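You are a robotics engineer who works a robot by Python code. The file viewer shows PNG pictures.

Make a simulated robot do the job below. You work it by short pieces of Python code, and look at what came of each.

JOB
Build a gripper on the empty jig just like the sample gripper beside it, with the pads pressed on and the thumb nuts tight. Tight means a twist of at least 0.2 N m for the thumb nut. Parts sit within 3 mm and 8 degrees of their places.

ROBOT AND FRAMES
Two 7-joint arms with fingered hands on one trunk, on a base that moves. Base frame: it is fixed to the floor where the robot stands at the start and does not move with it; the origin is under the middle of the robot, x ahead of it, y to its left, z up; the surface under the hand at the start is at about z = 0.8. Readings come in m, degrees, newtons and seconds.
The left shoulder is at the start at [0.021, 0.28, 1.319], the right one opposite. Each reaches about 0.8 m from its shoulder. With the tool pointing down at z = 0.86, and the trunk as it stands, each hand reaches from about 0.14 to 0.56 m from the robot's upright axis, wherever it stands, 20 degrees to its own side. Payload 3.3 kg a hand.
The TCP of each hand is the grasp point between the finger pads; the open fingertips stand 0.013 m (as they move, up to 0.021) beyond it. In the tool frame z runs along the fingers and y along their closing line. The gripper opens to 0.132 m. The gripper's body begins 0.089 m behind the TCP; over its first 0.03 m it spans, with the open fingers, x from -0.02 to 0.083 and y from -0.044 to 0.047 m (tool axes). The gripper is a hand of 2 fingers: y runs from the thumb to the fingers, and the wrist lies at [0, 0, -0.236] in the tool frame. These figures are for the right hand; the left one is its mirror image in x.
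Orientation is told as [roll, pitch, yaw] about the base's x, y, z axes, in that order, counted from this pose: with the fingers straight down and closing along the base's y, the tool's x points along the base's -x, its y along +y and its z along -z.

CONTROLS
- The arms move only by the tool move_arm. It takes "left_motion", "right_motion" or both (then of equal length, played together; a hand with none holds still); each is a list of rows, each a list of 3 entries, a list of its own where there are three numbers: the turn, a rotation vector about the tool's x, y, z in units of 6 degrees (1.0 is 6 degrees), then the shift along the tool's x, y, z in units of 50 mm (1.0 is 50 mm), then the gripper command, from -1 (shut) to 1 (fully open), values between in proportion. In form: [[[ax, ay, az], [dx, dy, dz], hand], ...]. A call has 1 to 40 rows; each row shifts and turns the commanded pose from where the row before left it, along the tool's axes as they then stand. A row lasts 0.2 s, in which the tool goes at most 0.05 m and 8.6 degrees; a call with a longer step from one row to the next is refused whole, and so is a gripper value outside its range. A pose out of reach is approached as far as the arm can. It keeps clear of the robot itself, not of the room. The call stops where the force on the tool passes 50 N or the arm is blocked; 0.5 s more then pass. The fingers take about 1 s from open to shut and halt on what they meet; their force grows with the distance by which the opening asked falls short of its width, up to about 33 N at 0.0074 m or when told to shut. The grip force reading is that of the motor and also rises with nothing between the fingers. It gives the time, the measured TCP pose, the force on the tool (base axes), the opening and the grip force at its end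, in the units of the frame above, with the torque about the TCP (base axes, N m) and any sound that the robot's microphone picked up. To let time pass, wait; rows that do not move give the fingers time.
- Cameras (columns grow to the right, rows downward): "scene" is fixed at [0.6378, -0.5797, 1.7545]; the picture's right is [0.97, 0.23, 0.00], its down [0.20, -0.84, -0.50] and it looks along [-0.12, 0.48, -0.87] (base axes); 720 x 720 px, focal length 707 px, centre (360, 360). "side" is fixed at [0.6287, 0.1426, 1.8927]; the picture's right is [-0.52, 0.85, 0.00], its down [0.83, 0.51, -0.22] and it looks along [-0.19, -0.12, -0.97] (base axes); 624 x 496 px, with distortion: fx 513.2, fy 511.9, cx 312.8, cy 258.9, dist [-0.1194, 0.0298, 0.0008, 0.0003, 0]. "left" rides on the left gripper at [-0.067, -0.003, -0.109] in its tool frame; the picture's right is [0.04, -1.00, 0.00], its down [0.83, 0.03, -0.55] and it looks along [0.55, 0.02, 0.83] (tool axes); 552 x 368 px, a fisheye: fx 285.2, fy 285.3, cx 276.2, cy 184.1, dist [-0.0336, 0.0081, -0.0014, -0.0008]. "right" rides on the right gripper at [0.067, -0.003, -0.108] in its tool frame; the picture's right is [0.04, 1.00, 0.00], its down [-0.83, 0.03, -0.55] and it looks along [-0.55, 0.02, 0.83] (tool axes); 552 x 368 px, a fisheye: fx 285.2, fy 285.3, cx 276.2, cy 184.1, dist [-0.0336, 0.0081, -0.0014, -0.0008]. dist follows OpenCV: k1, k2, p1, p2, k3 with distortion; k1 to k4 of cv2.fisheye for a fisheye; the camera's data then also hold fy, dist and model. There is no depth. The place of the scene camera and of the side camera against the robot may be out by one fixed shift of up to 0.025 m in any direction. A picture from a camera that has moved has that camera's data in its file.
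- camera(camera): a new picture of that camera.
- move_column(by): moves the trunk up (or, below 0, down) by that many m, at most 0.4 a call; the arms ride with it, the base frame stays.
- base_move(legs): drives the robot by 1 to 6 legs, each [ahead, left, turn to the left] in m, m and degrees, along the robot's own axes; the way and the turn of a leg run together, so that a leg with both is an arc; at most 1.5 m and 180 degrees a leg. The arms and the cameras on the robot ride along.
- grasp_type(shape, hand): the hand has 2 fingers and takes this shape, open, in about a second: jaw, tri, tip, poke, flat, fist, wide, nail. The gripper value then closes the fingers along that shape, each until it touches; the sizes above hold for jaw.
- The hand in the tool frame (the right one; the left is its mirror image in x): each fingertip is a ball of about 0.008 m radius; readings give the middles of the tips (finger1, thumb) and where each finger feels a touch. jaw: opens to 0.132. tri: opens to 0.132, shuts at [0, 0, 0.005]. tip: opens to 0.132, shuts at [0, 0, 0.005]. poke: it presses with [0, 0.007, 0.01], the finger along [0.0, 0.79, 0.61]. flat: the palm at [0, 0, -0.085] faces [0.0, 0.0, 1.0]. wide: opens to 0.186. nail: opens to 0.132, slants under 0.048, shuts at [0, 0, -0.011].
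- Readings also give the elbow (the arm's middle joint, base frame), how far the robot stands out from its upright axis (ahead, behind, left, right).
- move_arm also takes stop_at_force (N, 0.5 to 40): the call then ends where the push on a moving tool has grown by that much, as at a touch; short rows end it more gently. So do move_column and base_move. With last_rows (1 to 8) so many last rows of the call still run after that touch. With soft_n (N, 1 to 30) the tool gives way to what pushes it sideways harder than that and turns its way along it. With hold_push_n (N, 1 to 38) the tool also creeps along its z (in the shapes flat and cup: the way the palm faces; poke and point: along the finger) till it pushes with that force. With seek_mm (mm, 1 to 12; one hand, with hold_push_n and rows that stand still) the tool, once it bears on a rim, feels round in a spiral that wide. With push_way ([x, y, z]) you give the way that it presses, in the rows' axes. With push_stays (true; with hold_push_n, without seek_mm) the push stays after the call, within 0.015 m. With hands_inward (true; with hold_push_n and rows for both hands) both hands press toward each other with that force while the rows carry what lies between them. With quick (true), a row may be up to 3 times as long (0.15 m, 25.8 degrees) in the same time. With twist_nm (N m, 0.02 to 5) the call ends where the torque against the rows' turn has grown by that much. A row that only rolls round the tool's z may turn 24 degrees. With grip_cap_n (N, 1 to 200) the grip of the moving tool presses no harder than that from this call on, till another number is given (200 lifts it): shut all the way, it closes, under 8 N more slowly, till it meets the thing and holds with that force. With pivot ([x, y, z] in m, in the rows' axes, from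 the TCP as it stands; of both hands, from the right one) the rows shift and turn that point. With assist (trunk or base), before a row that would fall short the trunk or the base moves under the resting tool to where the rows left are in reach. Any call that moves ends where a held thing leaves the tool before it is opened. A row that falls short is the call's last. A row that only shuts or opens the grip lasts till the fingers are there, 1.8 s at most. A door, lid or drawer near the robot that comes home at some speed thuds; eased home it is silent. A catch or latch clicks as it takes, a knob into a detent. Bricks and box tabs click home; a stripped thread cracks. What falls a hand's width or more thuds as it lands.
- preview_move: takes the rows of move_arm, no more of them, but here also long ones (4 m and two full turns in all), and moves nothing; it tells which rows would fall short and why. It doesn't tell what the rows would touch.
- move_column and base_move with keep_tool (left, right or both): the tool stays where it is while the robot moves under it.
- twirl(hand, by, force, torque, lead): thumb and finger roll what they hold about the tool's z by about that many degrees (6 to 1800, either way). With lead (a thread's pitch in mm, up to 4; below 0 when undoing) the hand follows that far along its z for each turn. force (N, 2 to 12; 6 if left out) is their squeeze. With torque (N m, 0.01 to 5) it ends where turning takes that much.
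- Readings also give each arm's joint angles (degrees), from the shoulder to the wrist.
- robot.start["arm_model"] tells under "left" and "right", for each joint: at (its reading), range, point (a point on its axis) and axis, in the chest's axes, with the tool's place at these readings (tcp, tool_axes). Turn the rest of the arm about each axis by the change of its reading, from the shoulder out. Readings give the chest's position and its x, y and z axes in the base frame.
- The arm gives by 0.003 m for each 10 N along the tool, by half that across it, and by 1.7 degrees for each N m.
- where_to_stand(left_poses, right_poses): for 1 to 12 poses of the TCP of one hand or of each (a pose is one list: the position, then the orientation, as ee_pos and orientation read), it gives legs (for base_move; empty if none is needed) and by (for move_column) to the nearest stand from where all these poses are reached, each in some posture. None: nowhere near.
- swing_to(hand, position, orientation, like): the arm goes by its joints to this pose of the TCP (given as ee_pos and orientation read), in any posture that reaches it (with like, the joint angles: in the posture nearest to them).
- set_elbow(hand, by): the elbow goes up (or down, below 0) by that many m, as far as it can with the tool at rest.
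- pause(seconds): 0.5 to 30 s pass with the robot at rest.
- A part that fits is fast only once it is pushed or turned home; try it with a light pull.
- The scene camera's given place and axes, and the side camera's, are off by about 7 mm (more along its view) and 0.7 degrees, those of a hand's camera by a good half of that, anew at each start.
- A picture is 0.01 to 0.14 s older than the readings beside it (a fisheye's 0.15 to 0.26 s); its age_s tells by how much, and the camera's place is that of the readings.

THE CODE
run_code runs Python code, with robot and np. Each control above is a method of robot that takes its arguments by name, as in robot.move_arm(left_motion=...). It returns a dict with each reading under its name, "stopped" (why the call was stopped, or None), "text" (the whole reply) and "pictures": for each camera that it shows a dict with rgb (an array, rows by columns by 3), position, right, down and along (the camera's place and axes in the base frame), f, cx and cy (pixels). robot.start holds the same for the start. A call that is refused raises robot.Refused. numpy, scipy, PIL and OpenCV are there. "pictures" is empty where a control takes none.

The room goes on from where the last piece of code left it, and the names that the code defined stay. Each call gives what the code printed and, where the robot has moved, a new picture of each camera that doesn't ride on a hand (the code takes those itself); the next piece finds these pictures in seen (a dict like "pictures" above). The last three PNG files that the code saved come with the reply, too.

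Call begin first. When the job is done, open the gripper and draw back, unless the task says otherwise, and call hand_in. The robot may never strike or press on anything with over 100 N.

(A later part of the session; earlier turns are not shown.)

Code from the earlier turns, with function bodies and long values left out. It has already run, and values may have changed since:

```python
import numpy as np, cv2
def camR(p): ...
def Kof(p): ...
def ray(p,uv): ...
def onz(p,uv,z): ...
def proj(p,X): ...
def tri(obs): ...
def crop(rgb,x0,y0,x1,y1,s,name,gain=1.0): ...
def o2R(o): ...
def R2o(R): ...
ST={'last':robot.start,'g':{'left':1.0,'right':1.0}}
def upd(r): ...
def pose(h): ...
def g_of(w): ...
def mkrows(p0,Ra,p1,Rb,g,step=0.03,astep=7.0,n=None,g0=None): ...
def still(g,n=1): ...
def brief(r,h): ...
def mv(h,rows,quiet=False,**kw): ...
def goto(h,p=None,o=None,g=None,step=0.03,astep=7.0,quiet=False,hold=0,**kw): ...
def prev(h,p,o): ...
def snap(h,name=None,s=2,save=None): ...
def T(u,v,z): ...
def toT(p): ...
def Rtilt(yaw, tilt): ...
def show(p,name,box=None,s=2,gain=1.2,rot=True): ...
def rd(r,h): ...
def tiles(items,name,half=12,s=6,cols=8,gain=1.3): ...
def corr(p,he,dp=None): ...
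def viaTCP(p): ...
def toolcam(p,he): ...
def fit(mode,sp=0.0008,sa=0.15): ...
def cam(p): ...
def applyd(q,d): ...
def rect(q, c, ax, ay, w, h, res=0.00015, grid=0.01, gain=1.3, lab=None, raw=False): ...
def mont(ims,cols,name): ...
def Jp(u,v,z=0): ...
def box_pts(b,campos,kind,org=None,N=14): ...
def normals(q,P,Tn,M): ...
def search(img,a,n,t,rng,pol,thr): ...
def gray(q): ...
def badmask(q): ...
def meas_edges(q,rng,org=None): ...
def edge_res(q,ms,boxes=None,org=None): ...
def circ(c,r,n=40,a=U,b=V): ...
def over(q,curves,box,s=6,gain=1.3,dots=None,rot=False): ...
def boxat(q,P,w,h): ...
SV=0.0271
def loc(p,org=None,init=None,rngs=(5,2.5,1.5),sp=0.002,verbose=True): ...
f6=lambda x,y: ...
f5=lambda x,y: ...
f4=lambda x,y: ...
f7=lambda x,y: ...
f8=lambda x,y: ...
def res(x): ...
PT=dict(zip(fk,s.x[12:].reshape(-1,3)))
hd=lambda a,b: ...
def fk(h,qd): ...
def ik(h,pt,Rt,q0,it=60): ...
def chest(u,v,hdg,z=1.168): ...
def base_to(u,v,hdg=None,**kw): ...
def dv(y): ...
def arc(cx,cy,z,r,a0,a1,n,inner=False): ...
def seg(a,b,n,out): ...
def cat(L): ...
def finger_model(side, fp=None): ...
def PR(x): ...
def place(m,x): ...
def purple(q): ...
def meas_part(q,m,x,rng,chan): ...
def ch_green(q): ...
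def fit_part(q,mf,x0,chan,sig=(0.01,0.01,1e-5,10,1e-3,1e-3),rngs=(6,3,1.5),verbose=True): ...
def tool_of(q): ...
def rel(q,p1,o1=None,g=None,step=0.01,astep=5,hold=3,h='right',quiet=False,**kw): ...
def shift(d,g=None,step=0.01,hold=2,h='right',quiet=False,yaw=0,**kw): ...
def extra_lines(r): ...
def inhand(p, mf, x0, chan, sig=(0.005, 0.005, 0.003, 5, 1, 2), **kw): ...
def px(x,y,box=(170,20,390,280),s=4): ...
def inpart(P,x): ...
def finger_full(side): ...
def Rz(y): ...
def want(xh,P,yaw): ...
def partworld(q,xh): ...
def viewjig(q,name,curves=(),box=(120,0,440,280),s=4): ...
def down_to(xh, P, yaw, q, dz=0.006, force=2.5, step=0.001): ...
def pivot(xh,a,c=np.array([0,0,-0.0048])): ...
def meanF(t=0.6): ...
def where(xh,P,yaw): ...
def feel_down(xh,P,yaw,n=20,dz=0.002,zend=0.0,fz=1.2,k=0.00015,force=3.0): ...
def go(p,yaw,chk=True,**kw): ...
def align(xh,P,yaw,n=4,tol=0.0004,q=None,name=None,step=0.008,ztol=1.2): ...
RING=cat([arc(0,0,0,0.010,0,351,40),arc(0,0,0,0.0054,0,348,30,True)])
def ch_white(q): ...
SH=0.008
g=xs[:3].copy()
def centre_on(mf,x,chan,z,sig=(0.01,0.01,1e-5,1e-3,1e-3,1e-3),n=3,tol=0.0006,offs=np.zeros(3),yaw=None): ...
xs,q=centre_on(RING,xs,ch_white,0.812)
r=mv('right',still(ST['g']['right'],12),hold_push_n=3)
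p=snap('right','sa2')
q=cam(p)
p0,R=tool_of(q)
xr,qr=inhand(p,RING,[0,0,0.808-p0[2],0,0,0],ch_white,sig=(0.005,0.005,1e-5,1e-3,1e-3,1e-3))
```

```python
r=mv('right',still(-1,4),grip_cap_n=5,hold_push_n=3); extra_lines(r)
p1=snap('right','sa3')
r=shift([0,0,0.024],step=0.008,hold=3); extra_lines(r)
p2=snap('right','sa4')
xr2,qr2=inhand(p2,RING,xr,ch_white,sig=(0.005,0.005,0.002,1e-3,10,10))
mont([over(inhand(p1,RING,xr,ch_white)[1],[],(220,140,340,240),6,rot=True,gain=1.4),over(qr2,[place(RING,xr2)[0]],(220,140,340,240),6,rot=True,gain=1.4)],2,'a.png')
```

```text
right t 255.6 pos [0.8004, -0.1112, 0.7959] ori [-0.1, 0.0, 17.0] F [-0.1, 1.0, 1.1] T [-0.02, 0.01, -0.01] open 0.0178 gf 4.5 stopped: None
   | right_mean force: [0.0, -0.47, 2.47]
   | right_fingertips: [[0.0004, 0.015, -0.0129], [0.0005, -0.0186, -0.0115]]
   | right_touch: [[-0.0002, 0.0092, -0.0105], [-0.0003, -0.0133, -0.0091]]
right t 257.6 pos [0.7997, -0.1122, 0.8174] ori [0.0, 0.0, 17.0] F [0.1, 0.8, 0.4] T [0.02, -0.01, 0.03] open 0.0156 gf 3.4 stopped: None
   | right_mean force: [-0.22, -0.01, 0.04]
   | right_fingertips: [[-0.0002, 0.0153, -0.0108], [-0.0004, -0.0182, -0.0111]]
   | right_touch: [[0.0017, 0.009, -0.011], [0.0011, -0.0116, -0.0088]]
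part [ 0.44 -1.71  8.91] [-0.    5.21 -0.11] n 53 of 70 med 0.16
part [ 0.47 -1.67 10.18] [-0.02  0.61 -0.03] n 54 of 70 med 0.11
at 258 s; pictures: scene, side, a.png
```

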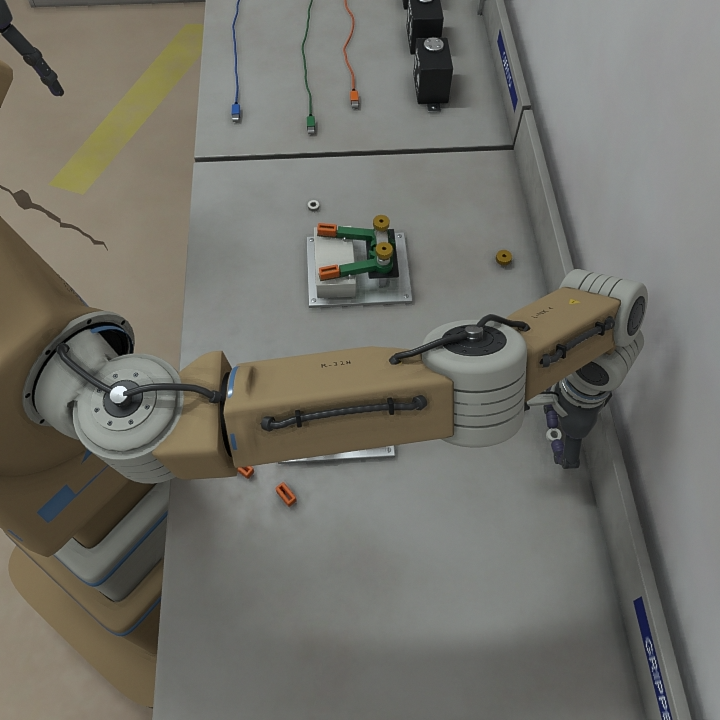

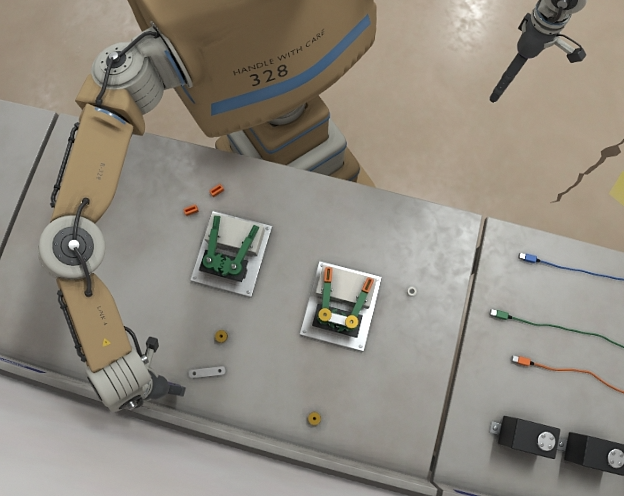

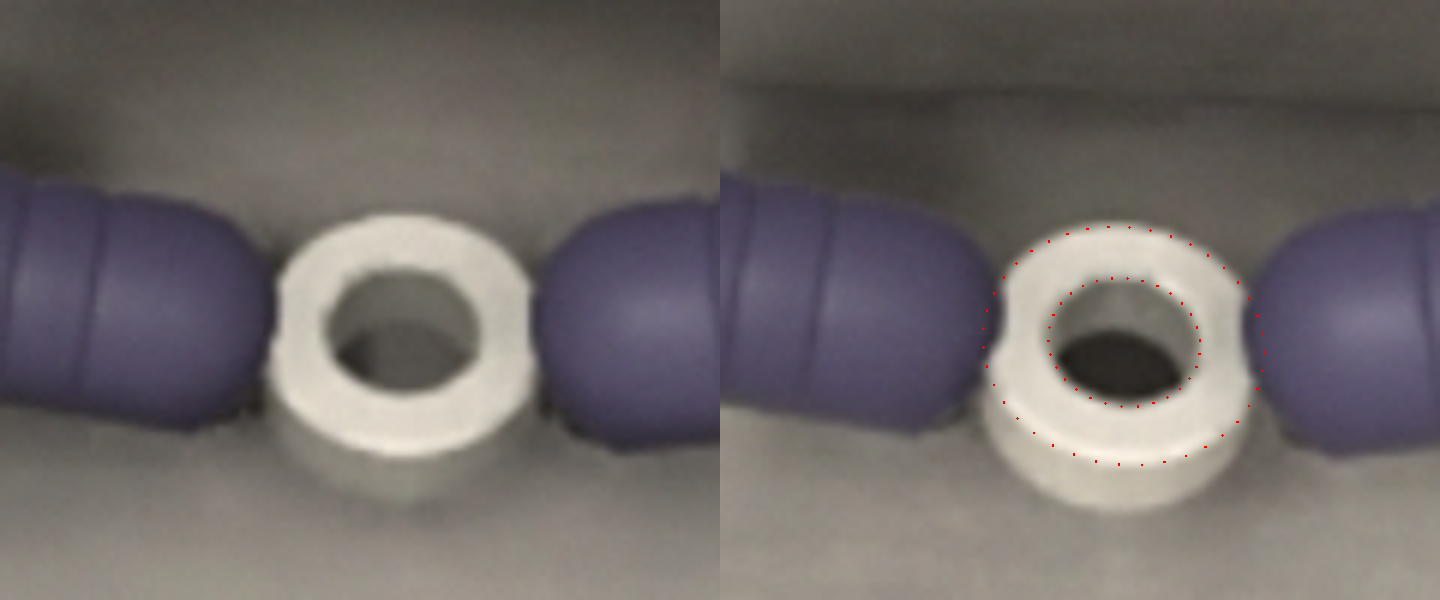

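```python
def down_arc(z,r,a0,a1,n):
    b=arc(0,0,z,r,a0,a1,n); return (b[0],b[1],np.tile([0,0,-1.],(n,1)))
RING2=cat([RING,down_arc(-SH,0.0054,-50,50,12),down_arc(-SH,0.010,120,240,16)])
def ch_abs(q): a=gray(q); return (a,0,3),(a,-1,3)
xh,_=inhand(p2,RING2,xr2,ch_abs,sig=(0.005,0.005,0.001,1e-3,10,10),rngs=(2,1.5))
go(T(0.70,-0.339,0.87),17,step=0.012,quiet=True)
go(T(0.60,-0.32,0.92),60,step=0.012,astep=4,quiet=True)
pj=Jp(0,-SV,0.065); print(prev('right',pj-[0,0,0.055],[0,0,107]).split('\n')[0])
r=go(pj,107,step=0.012,astep=4,hold=4); extra_lines(r)
p=snap('right','sa5'); q=loc(p,rngs=(8,4,2.5,1.5),sp=0.004)
x2,qh=inhand(p,RING2,xh,ch_abs,sig=(0.005,0.005,0.001,1e-3,10,10),rngs=(3,2,1.5))
viewjig(q,'a.png',box=(130,20,430,270))
over(qh,[place(RING2,x2)[0]],(235,145,325,235),9,rot=True,gain=1.2).save('b.png')
```

```text
part [ 1.81 -1.69  6.8 ] [-0.    4.84 -3.07] n 82 of 98 med 0.15
   joints [109.3, 57.9, -120.4, 67.8, -78.9, 14.2, 57.5]
   joints [125.9, 63.3, -125.3, 104.5, -82.2, 13.2, 43.1]
every row is in reach
right t 266.2 pos [0.538, -0.1556, 0.9109] ori [0.0, 0.1, 107.1] F [-0.3, 0.5, 0.7] T [0.02, -0.01, 0.01] open 0.0166 gf 2.8 stopped: None
   joints [127.6, 58.5, -122.4, 138.3, -75.9, 11.1, 34.4]
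   | right_mean force: [0.04, 0.13, -0.21]
   | right_fingertips: [[-0.0006, 0.0141, -0.0119], [-0.0014, -0.0193, -0.0101]]
   | right_touch: [[0.001, 0.0088, -0.0087], [0.0013, -0.0128, -0.009]]
loc d mm [-0.59 -1.14 -0.08] deg [ 0.09 -0.01 -0.08] n 60 inl 60 med 0.1
part [ 1.56 -2.36  7.67] [-0.    6.24 -1.96] n 80 of 98 med 0.22
at 266 s; pictures: scene, side, a.png, b.png
```

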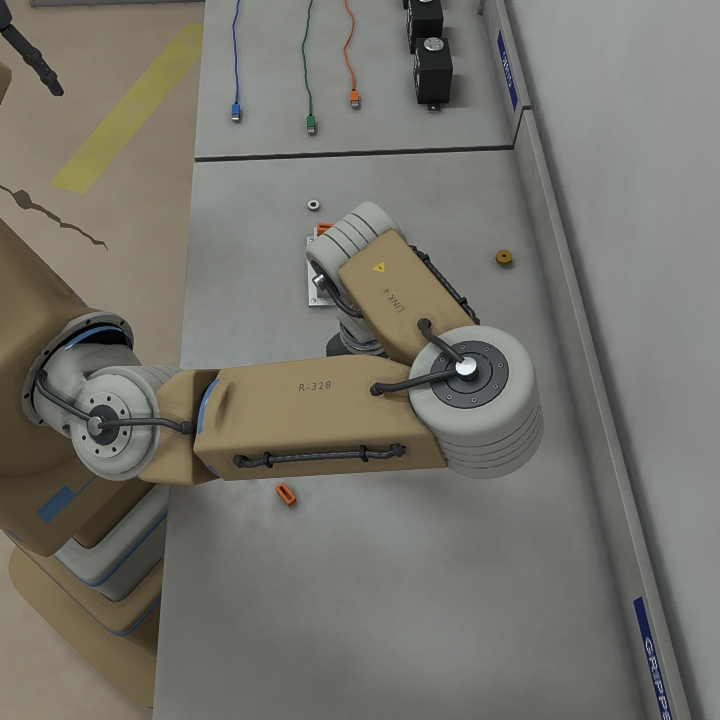

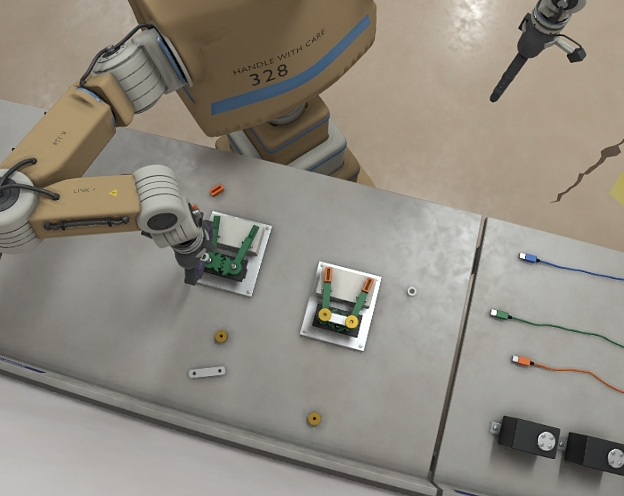

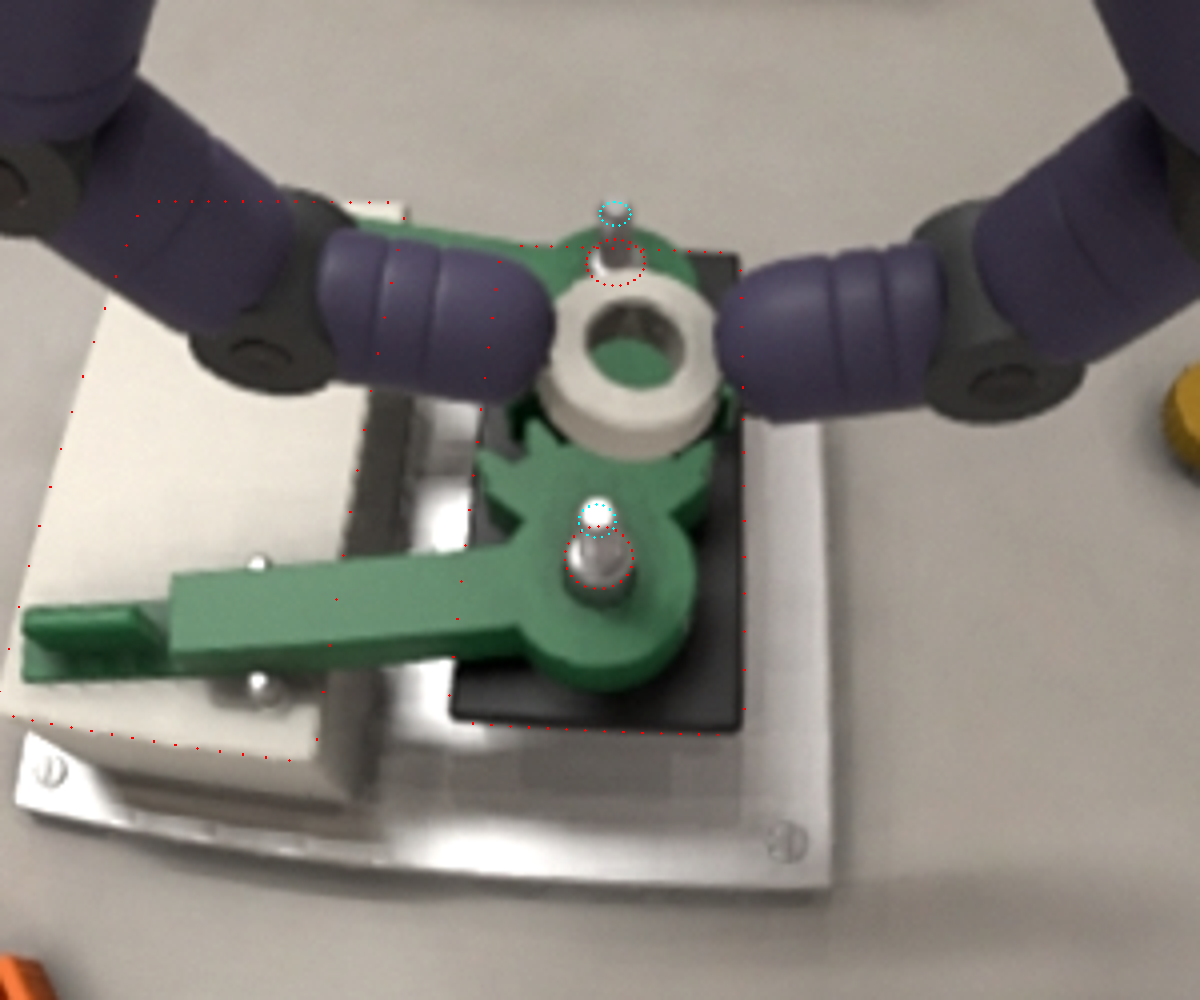

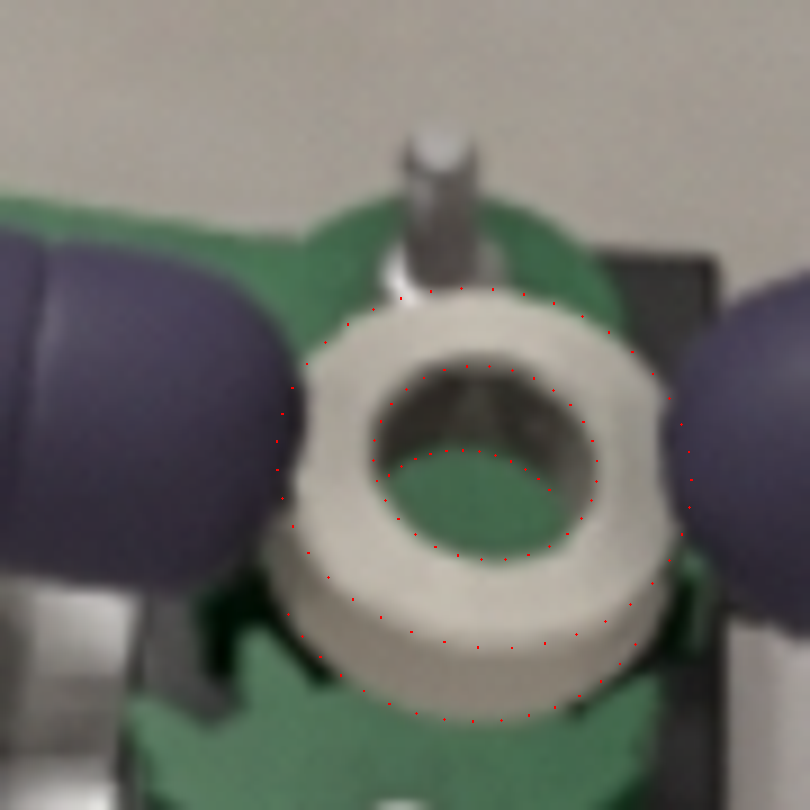

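```python
xh=np.array([0.0007,-0.0022,0.009,0,3.5,-1.0])
q=align(xh,Jp(0,-SV,0.047),107,q=q,n=3,tol=0.0006)
x2,qh=inhand(q,RING2,x2,ch_abs,sig=(0.005,0.005,0.001,1e-3,10,10),rngs=(3,2,1.5))
a=over(q,[(circ(Jp(0,-SV,0.036),0.002,16),1)],(235,135,325,235),7,rot=True,gain=1.3)
r=shift([0,0,-0.012],step=0.0015,hold=3,stop_at_force=2.0) if abs(x2[1]-xh[1])<0.001 else None
q,e,dy=where(xh,Jp(0,-SV,0.021),107); print(e)
mont([a,over(q,[(circ(Jp(0,-SV,0.036),0.002,16),1)],(235,135,325,235),7,rot=True,gain=1.3)],2,'a.png')
```

```text
err u,v,z mm [ 4.61  2.01 28.65] yaw,roll,pitch 0.02 [ 3.54 -1.02]
   err u,v,z mm [-0.29  0.48 -0.88] yaw,roll,pitch 0.13 [-0.05  0.15]
part [ 1.21 -1.75  7.76] [-0.    7.05 -2.13] n 77 of 98 med 0.22
right t 270.1 pos [0.5337, -0.1608, 0.8705] ori [-3.5, 1.1, 107.1] F [1.6, 0.6, 0.1] T [0.0, -0.02, 0.0] open 0.0037 gf 2.1 stopped: stopped in row 9 (right hand): the held thing left the tool; the commanded pose is now the measured one
[-0.5486 -0.0908 14.2192]
at 270 s; pictures: scene, side, a.png
```

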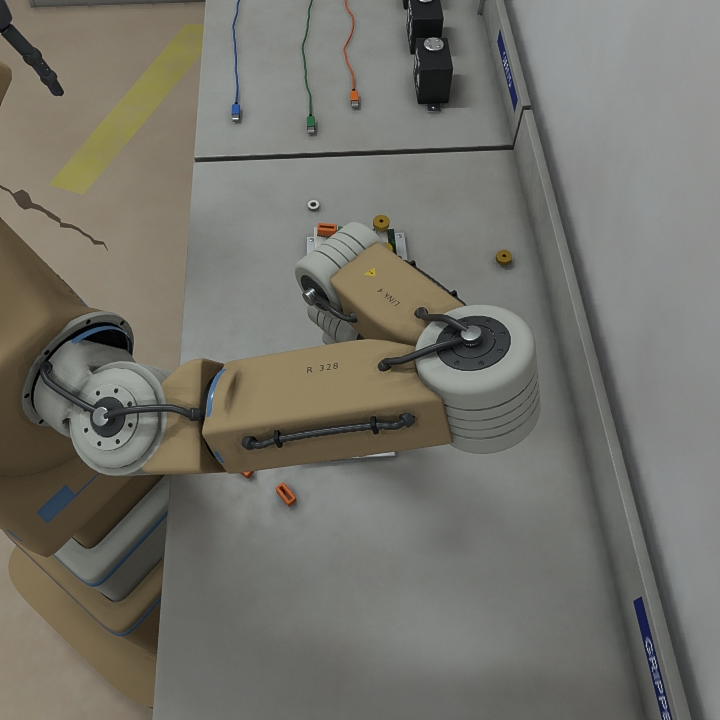

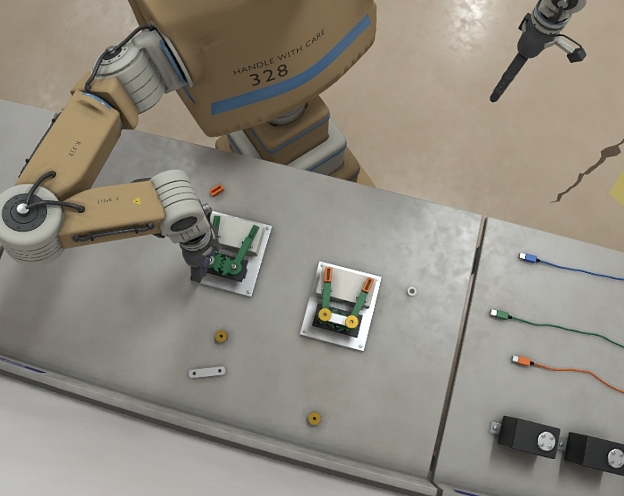

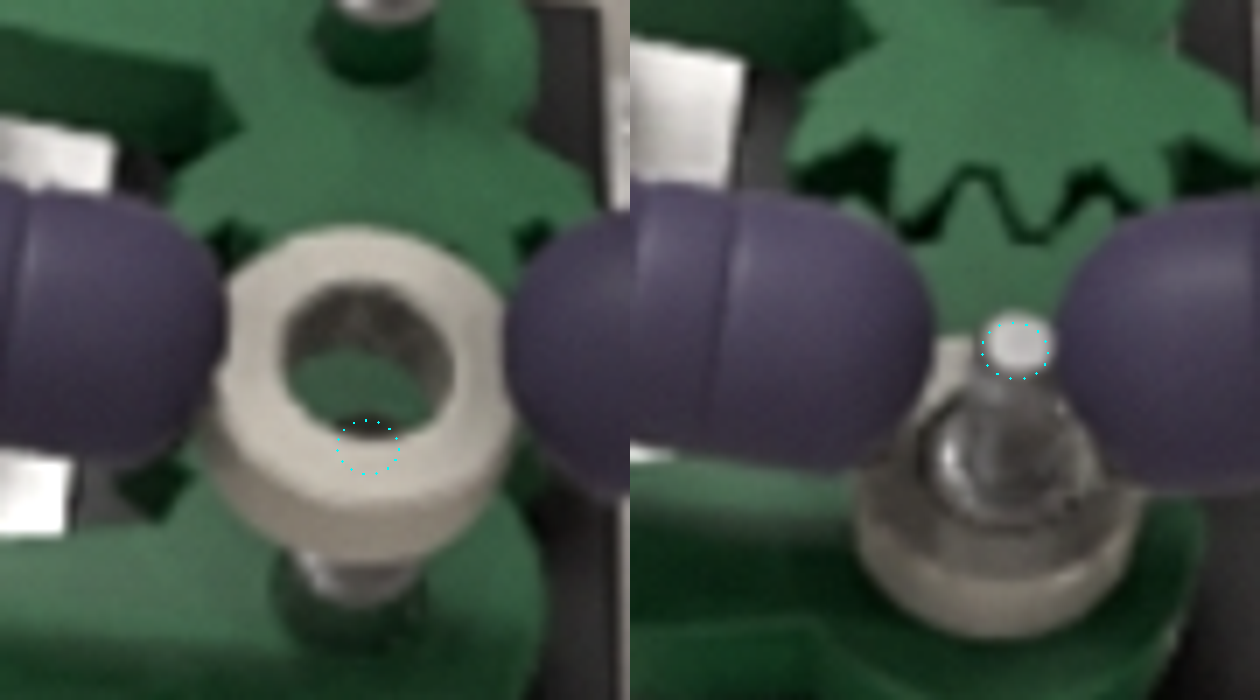

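```python
r=mv('right',still(g_of(0.03),4),grip_cap_n=200)
shift([0,0,0.03],step=0.006,hold=2)
go(Jp(0,-SV-0.03,0.06),107,hold=4)
p=snap('right','sa6'); q=loc(p,init=ST['d'],sp=0.004)
ims=[over(q,[circ(Jp(0,-SV,0.013),0.01,36),(circ(Jp(0,-SV,0.021),0.01,36),1)],boxat(q,Jp(0,-SV,0.02),70,80),9,rot=True),over(q,[],boxat(q,Jp(0,-SV,0.02),70,80),9,rot=True)]
mont(ims,2,'a.png')
```

```text
right t 271.8 pos [0.5333, -0.1609, 0.8703] ori [-3.5, 1.1, 107.1] F [0.3, -0.1, 0.2] T [-0.01, 0.02, -0.04] open 0.03 gf 0.1 stopped: None
right t 273.3 pos [0.5355, -0.1606, 0.9009] ori [-3.5, 1.1, 107.1] F [1.6, 0.4, 0.1] T [0.02, 0.02, -0.01] open 0.03 gf 0.0 stopped: None
right t 274.4 pos [0.5421, -0.1891, 0.9044] ori [0.1, 0.1, 107.1] F [-0.2, 0.1, -0.3] T [-0.02, -0.03, 0.0] open 0.03 gf 0.0 stopped: None
   joints [128.1, 65.6, -122.2, 144.0, -79.3, 9.3, 33.6]
loc d mm [-0.73  0.88 -0.82] deg [ 0.   -0.   -0.18] n 50 inl 50 med 0.12
at 274 s; pictures: scene, side, a.png
```

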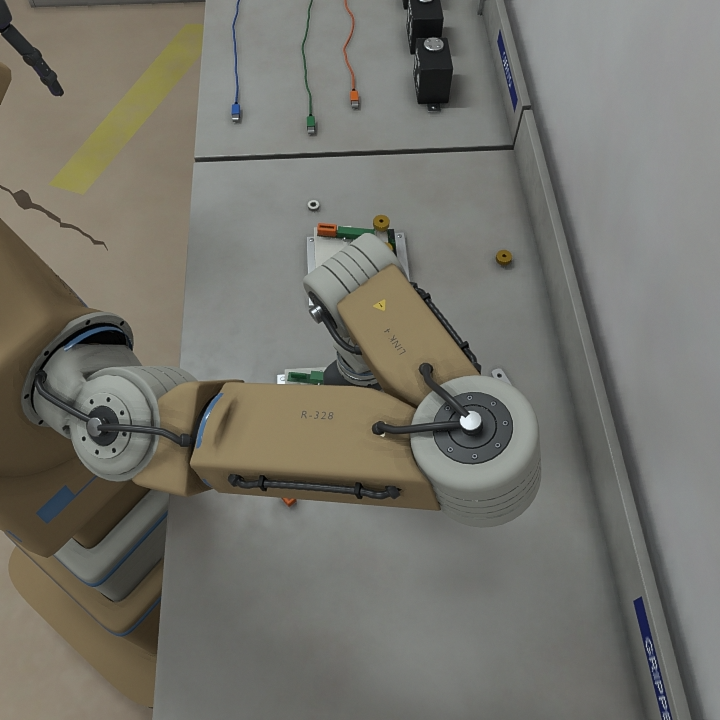

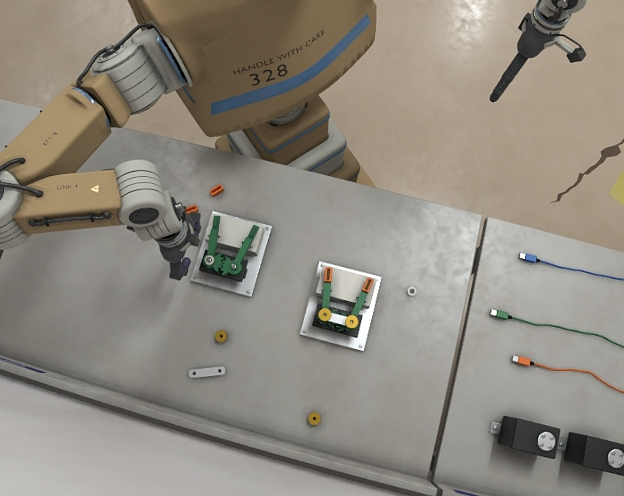

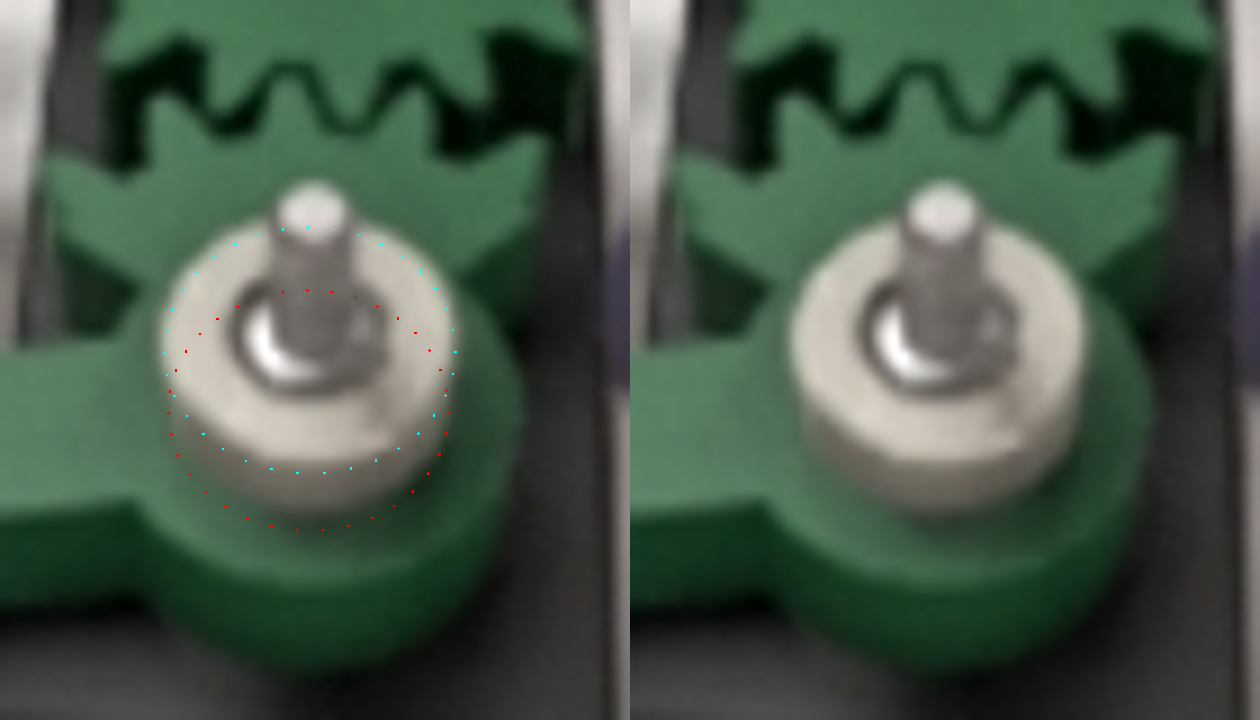

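```python
go(T(0.55,-0.36,0.97),90,quiet=True)
Pz=lambda p,y,z:[float(p[0]),float(p[1]),z,0,0,y]
for ps in ([Pz(PT['spB'],107,0.80),Pz(Jp(0,SV),107,0.87)],[Pz(PT['spB'],107,0.80),Pz(PT['spB'],107,0.86)],[Pz(PT['nutB'],17,0.80),Pz(PT['nutB'],17,0.86)],[Pz(PT['nutB'],17,0.80),Pz(Jp(0,SV),107,0.89)]):
    w=robot.where_to_stand(right_poses=ps); x,y,h=ST['last']['robot x, y, heading']; pos=np.array([x,y,0.])
    for l in w['legs'] or []: pos=pos+Rz(h)@np.array([l[0],l[1],0]); h+=l[2]
    print(w['text'].replace('\n',' '),toT(pos),h)
```

```text
joints [155.0, 66.7, -142.6, 122.4, -85.1, 21.8, 21.8]
legs: [[0.15, 0.15, 0.0]] by: 0.0 [ 0.0163 -0.0739  0.    ] 65.4
legs: [[0.075, 0.075, 0.0], [0.0, 0.0, 15.0]] by: 0.0 [ 0.0226 -0.1797  0.    ] 80.4
legs: [[0.15, 0.075, 0.0], [0.0, 0.0, 15.0]] by: -0.1 [ 0.0724 -0.1237  0.    ] 80.4
legs: [[0.15, 0.15, 0.0], [0.0, 0.0, 30.0]] by: 0.0 [ 0.0163 -0.0739  0.    ] 95.4
at 276 s; pictures: scene, side
```

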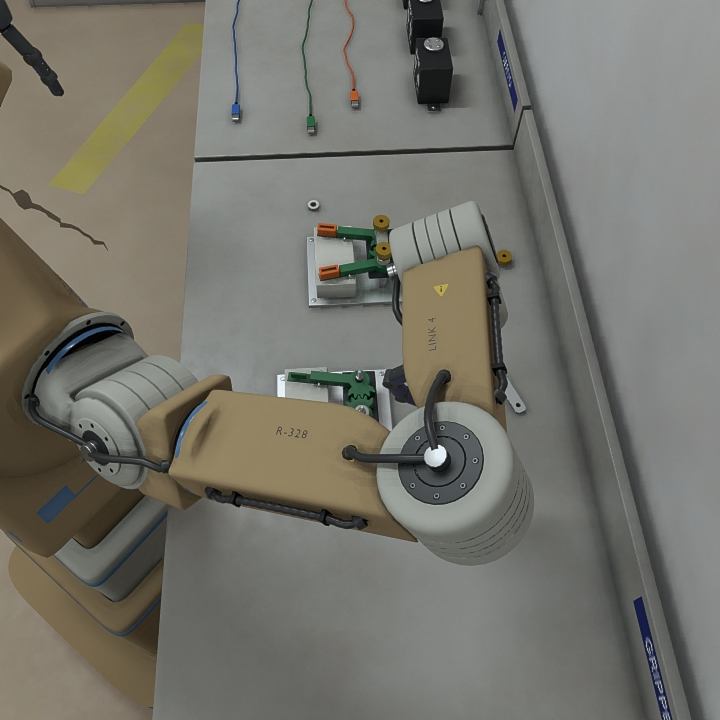

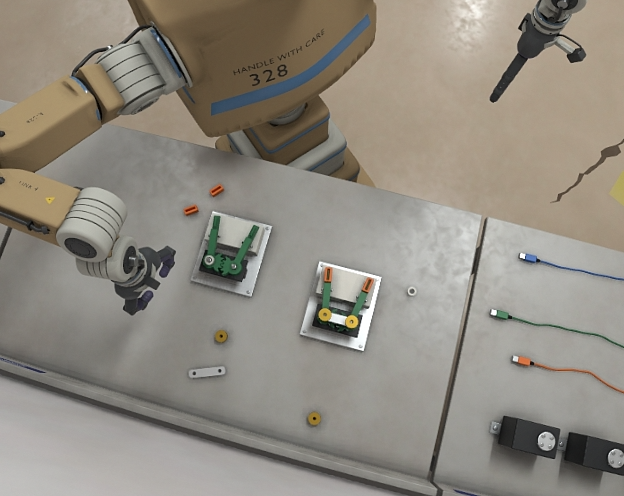

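```python
go(T(0.55,-0.28,0.97),107,quiet=True)
r=base_to(0.02,-0.12); brief(r,'right')
g=PT['spB'].copy(); g[2]=0.95
for pp in (g,g-[0,0,0.15],T(0.43,-0.14,0.80),T(0.33,-0.02,0.815)): print(prev('right',pp,[0,0,107]).split('\n')[0])
go(g,107,g=g_of(0.032))
g[2]=0.84; go(g,107,step=0.02,hold=4)
p=snap('right','sb0'); q=cam(p)
xs=fit_part(q,RING,np.r_[PT['spB'][:2],0.80+SH,0,0,0],ch_white,sig=(0.01,0.01,1e-5,1e-3,1e-3,1e-3),rngs=(7,4,2,1.5))
over(q,[place(RING,xs)[0]],(0,0,552,368),2,rot=True).save('a.png')
```

```text
joints [142.4, 49.7, -138.2, 114.2, -72.4, 24.7, 13.4]
base [ 0.0179 -0.1202] 65.4 stopped None
right t 278.9 pos [0.5445, 0.0506, 0.9704] ori [-0.1, 0.2, 107.0] F [0.6, 0.6, -0.2] T [0.01, 0.01, 0.0] open 0.03 gf 0.0 stopped: None
every row is in reach
every row is in reach
every row is in reach
every row is in reach
right t 281.8 pos [0.3598, 0.231, 0.9482] ori [-0.2, 0.3, 107.0] F [-0.7, 0.3, -0.4] T [0.03, -0.03, 0.0] open 0.0322 gf 0.1 stopped: None
   joints [121.7, 6.7, -122.0, 84.9, -64.8, 31.8, 35.3]
right t 283.9 pos [0.3571, 0.2327, 0.8404] ori [-0.2, -0.1, 106.9] F [0.2, 0.1, -0.4] T [-0.03, 0.0, 0.06] open 0.0322 gf 0.1 stopped: None
   joints [107.6, 4.9, -126.1, 82.3, -57.3, 19.6, 36.8]
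part [358.97 232.88 808.  ] [-0. -0. -0.] n 65 of 70 med 0.28
at 284 s; pictures: scene, side, a.png
```

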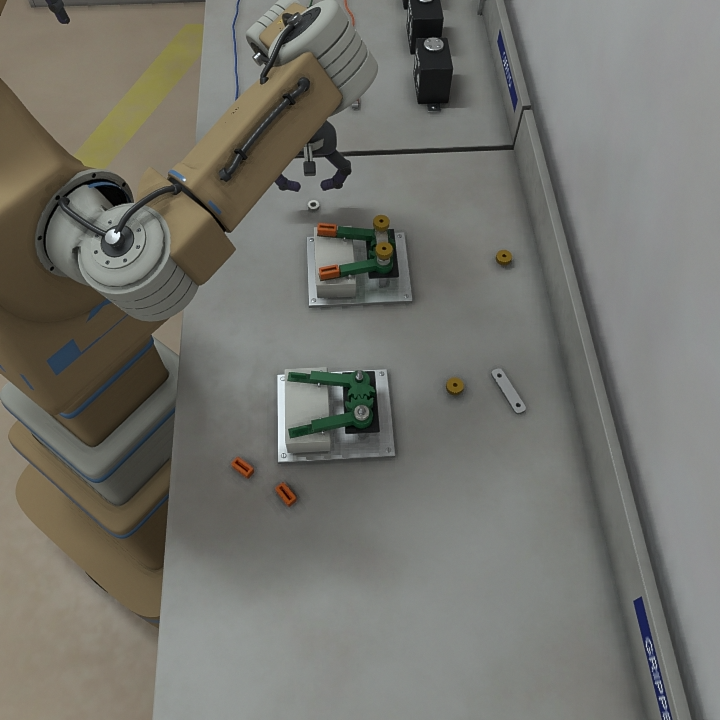

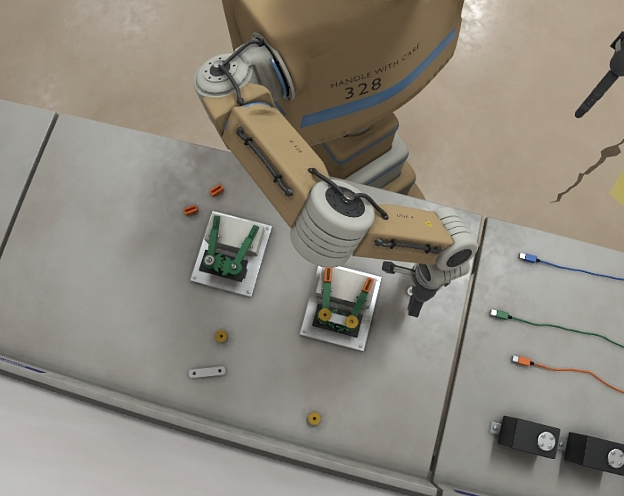

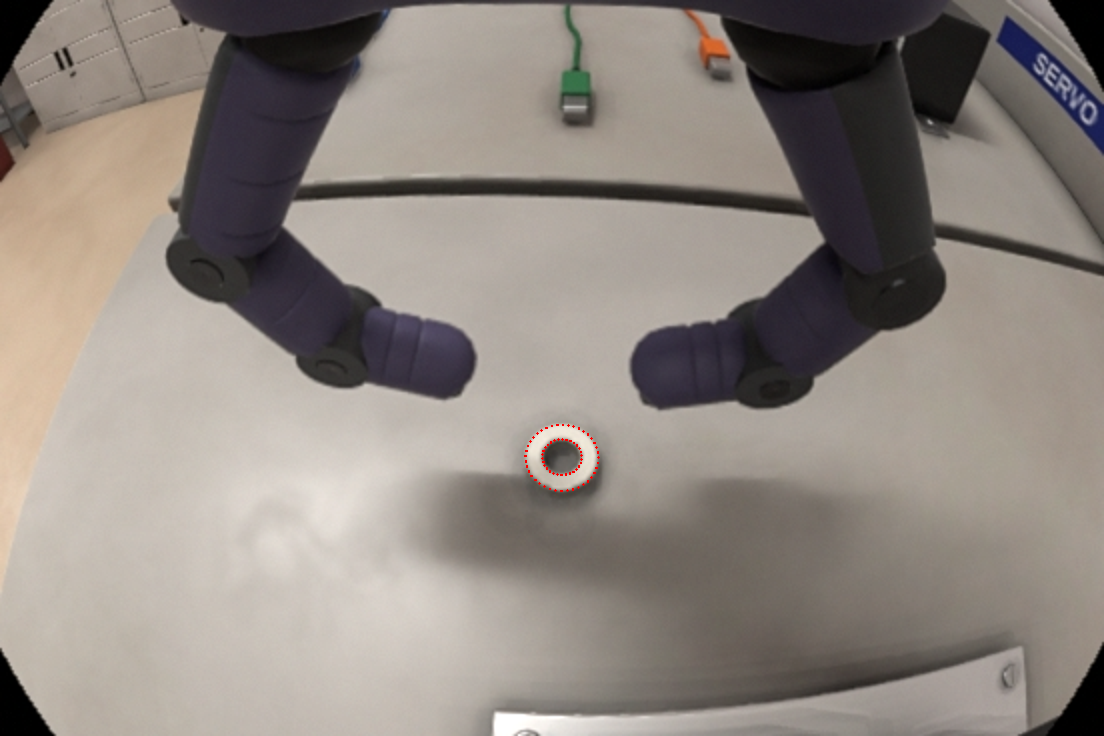

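```python
def nail_down(mf,x,chan,push=3,z=0.804,**kw):
    x,q=centre_on(mf,x,chan,0.814,n=1,**kw); x,q=centre_on(mf,x,chan,z,n=3,**kw)
    for i in range(3):
        r=mv('right',still(ST['g']['right'],10),hold_push_n=push,quiet=True)
        if r['right_ft_force'][2]>push*0.5 and r.get('right_touch'): break
    brief(r,'right'); extra_lines(r); return x
xs=nail_down(RING,xs,ch_white,push=4)
p=snap('right'); p0,R=tool_of(cam(p)); xr,qr=inhand(p,RING,[0,0,0.0105,0,0,0],ch_white,sig=(0.005,0.005,1e-5,1e-3,1e-3,1e-3))
r=mv('right',still(-1,4),grip_cap_n=10,hold_push_n=4); extra_lines(r)
bx=(235,150,325,230); ims=[crop(snap('right')['rgb'],*bx,5,None,1.3).rotate(180)]
r=shift([0,0,0.006],step=0.003,hold=2); extra_lines(r); ims.append(crop(snap('right')['rgb'],*bx,5,None,1.3).rotate(180))
for i in range(4):
    F,r=meanF(3); print(r['right_opening'],r['right_finger_force'],r.get('right_touch'),r['right_fingertips'],r['stopped']); ims.append(crop(snap('right')['rgb'],*bx,5,None,1.3).rotate(180))
mont(ims,3,'a.png')
```

```text
to go [  3.01  -0.8  -26.86] yaw -0.0
   to go [-0.38 -0.3   0.46] yaw -0.0
   to go [-0.37 -0.3  -9.54] yaw -0.0
   to go [-0.17 -0.24 -0.53] yaw -0.0
right t 289.8 pos [0.359, 0.235, 0.7977] ori [-0.2, -0.2, 106.9] F [0.2, -0.5, 5.1] T [0.01, 0.01, 0.02] open 0.0321 gf 0.1 stopped: None
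   | right_mean force: [-0.01, 0.0, 2.0]
   | right_fingertips: [[-0.0002, 0.024, -0.0114], [-0.0002, -0.0238, -0.0115]]
   | right_touch: [[-0.0004, 0.0183, -0.0032], [0.0001, -0.0238, -0.0027]]
part [ 0.08  0.27 10.5 ] [-0.  0.  0.] n 66 of 70 med 0.28
right t 291.1 pos [0.3584, 0.2335, 0.7966] ori [-0.3, -0.1, 106.9] F [0.6, 0.1, 1.0] T [0.02, 0.01, 0.02] open 0.0173 gf 10.1 stopped: None
   | right_mean force: [-0.1, -0.09, 2.75]
   | right_fingertips: [[-0.0002, 0.0144, -0.0115], [0.0006, -0.0172, -0.0118]]
   | right_touch: [[0.0013, 0.0083, -0.0109], [-0.0012, -0.0126, -0.0107]]
right t 292.1 pos [0.3602, 0.2336, 0.802] ori [-0.2, -0.2, 106.9] F [-0.1, -0.9, -0.6] T [0.01, 0.02, -0.03] open 0.0124 gf 10.4 stopped: None
   | right_mean force: [-0.12, 0.15, 0.31]
   | right_fingertips: [[0.0009, 0.0119, -0.0122], [0.0001, -0.0162, -0.0109]]
   | right_touch: [[0.0011, 0.0067, -0.0088], [-0.001, -0.0113, -0.0044]]
0.0115 9.9 [[-0.0006, 0.0082, -0.0082], [-0.0014, -0.0117, -0.0039]] [[0.0002, 0.0142, -0.0101], [0.0001, -0.0162, -0.0109]] None
0.0115 9.8 [[0.0007, 0.0076, -0.0083], [-0.0003, -0.0108, -0.0033]] [[0.0002, 0.0142, -0.0101], [0.0001, -0.0162, -0.0109]] None
0.0111 9.8 [[-0.0005, 0.0081, -0.0079], [-0.0014, -0.0098, -0.0033]] [[0.0, 0.0136, -0.0099], [0.0001, -0.0162, -0.0109]] None
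0.0111 10.0 [[-0.0002, 0.0079, -0.008], [-0.001, -0.0104, -0.0037]] [[0.0, 0.0136, -0.0099], [0.0001, -0.0162, -0.0109]] None
at 304 s; pictures: scene, side, a.png
```

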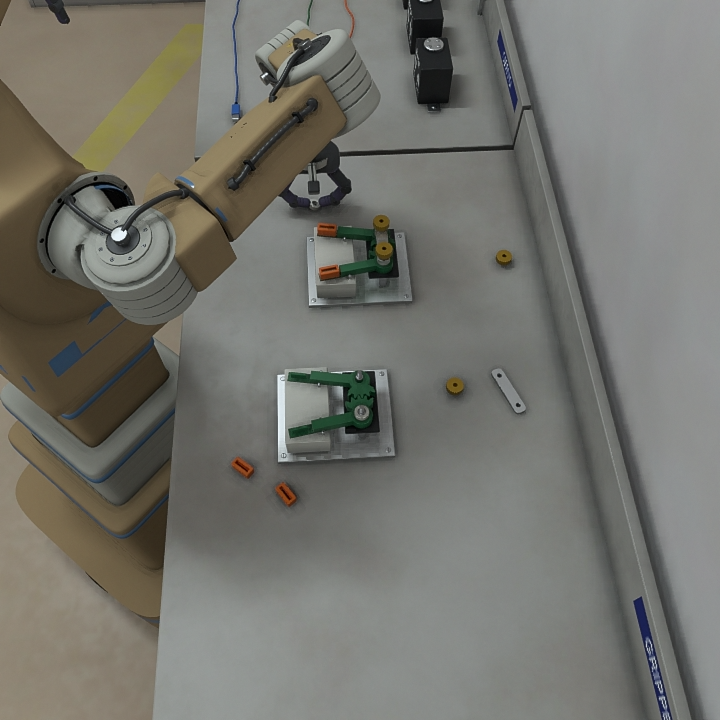

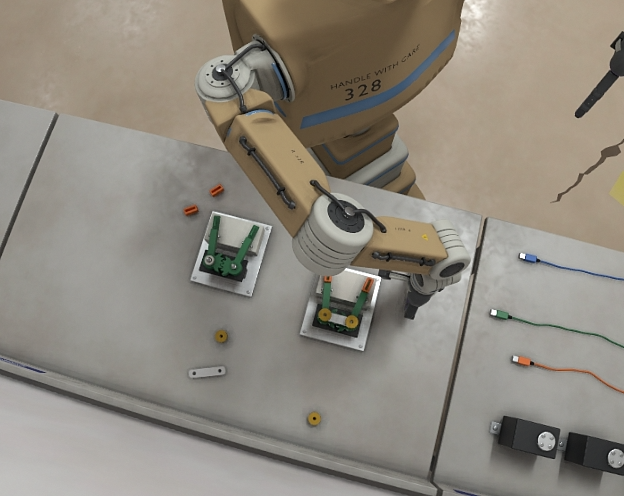

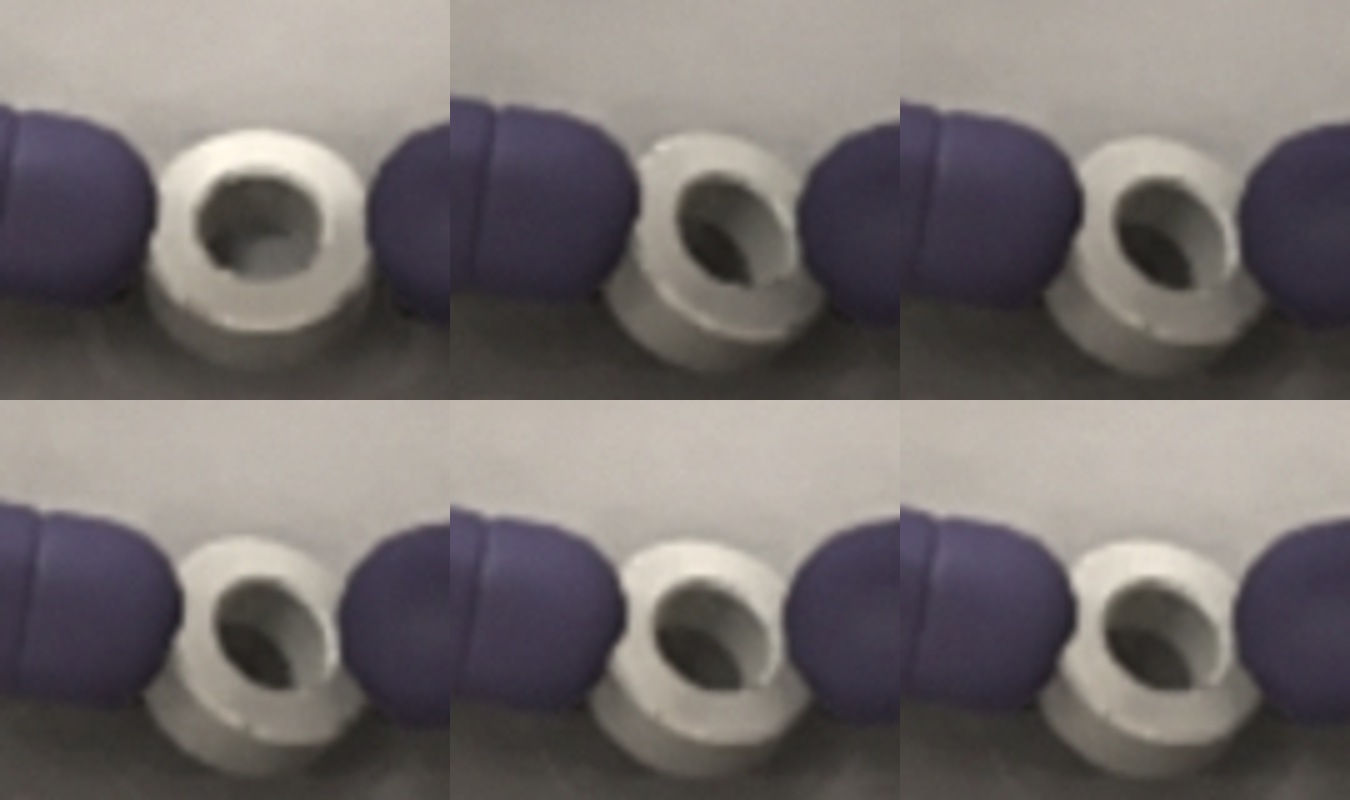

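```python
r=mv('right',still(-1,3),grip_cap_n=2); 
r=mv('right',still(g_of(0.02),2)+still(g_of(0.032),4)); shift([0,0,0.012],step=0.004,hold=3,quiet=True)
q=cam(snap('right')); xs=fit_part(q,RING,xs,ch_white,sig=(0.01,0.01,1e-5,1e-3,1e-3,1e-3),rngs=(7,4,2,1.5))
xs=nail_down(RING,xs,ch_white,push=3)
r=mv('right',still(-1,4),grip_cap_n=2,hold_push_n=3); extra_lines(r)
ims=[crop(snap('right')['rgb'],*bx,5,None,1.3).rotate(180)]
r=shift([0,0,0.008],step=0.004,hold=2); extra_lines(r); ims.append(crop(snap('right')['rgb'],*bx,5,None,1.3).rotate(180))
for i in range(4):
    F,r=meanF(3); print(r['right_opening'],r['right_finger_force'],r.get('right_touch'),r['right_fingertips'],r['stopped']); ims.append(crop(snap('right')['rgb'],*bx,5,None,1.3).rotate(180))
mont(ims,3,'a.png')
```

```text
right t 305.2 pos [0.3602, 0.2336, 0.8019] ori [-0.2, -0.2, 106.9] F [-0.5, -0.4, -0.9] T [-0.02, 0.0, -0.02] open 0.013 gf 2.5 stopped: None
right t 307.5 pos [0.3602, 0.2336, 0.8019] ori [-0.2, -0.1, 106.9] F [0.5, -0.1, -0.5] T [0.03, 0.01, 0.02] open 0.0291 gf 0.0 stopped: None
part [360.52 233.84 807.99] [-0. -0. -0.] n 64 of 70 med 0.38
   to go [1.47 0.82 0.21] yaw -0.0
   to go [1.64 0.96 0.26] yaw -0.0
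   to go [ 1.63  0.97 -9.74] yaw -0.0
   to go [-0.84 -0.72 -0.66] yaw -0.0
   to go [ 0.08 -0.2  -0.48] yaw -0.0
right t 314.5 pos [0.3614, 0.2348, 0.7972] ori [-0.2, -0.1, 106.9] F [0.9, -1.1, 2.3] T [0.01, 0.05, -0.01] open 0.0322 gf 0.0 stopped: None
   | right_mean force: [-0.08, -0.16, 0.72]
   | right_fingertips: [[-0.0002, 0.0235, -0.0113], [-0.0004, -0.025, -0.0112]]
   | right_touch: [[0.0001, 0.0194, -0.0031], [0.0003, -0.0243, -0.0034]]
right t 315.8 pos [0.3612, 0.2349, 0.7969] ori [-0.2, -0.1, 107.0] F [-1.0, 0.2, 2.3] T [0.02, -0.01, 0.01] open 0.0179 gf 1.9 stopped: None
   | right_mean force: [-0.65, -0.09, 3.5]
   | right_fingertips: [[0.0004, 0.0153, -0.011], [-0.0005, -0.0174, -0.0121]]
   | right_touch: [[0.0, 0.0129, -0.0055], [0.0004, -0.0148, -0.0072]]
right t 316.8 pos [0.3623, 0.2344, 0.8033] ori [-0.2, -0.1, 106.9] F [0.4, 0.1, 0.4] T [0.02, -0.02, 0.01] open 0.0177 gf 2.1 stopped: None
   | right_mean force: [-0.28, 0.1, 0.43]
   | right_fingertips: [[0.0004, 0.0153, -0.011], [0.0001, -0.017, -0.0127]]
   | right_touch: [[-0.0001, 0.0092, -0.0108], [0.0001, -0.0094, -0.0114]]
0.0177 2.5 [[0.0004, 0.0095, -0.0105], [-0.0002, -0.0098, -0.0111]] [[0.0004, 0.0153, -0.011], [0.0001, -0.017, -0.0127]] None
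0.0156 2.2 [[0.0006, 0.0085, -0.0096], [0.0007, -0.0109, -0.009]] [[-0.0001, 0.0146, -0.0116], [-0.0003, -0.0189, -0.0108]] None
0.0156 2.7 [[-0.0002, 0.0082, -0.0103], [0.0001, -0.0111, -0.0084]] [[-0.0001, 0.0146, -0.0116], [-0.0003, -0.0189, -0.0108]] None
0.0156 2.0 [[0.0005, 0.0081, -0.0095], [0.0009, -0.0111, -0.0092]] [[-0.0001, 0.0146, -0.0116], [-0.0003, -0.0189, -0.0108]] None
at 329 s; pictures: scene, side, a.png
```

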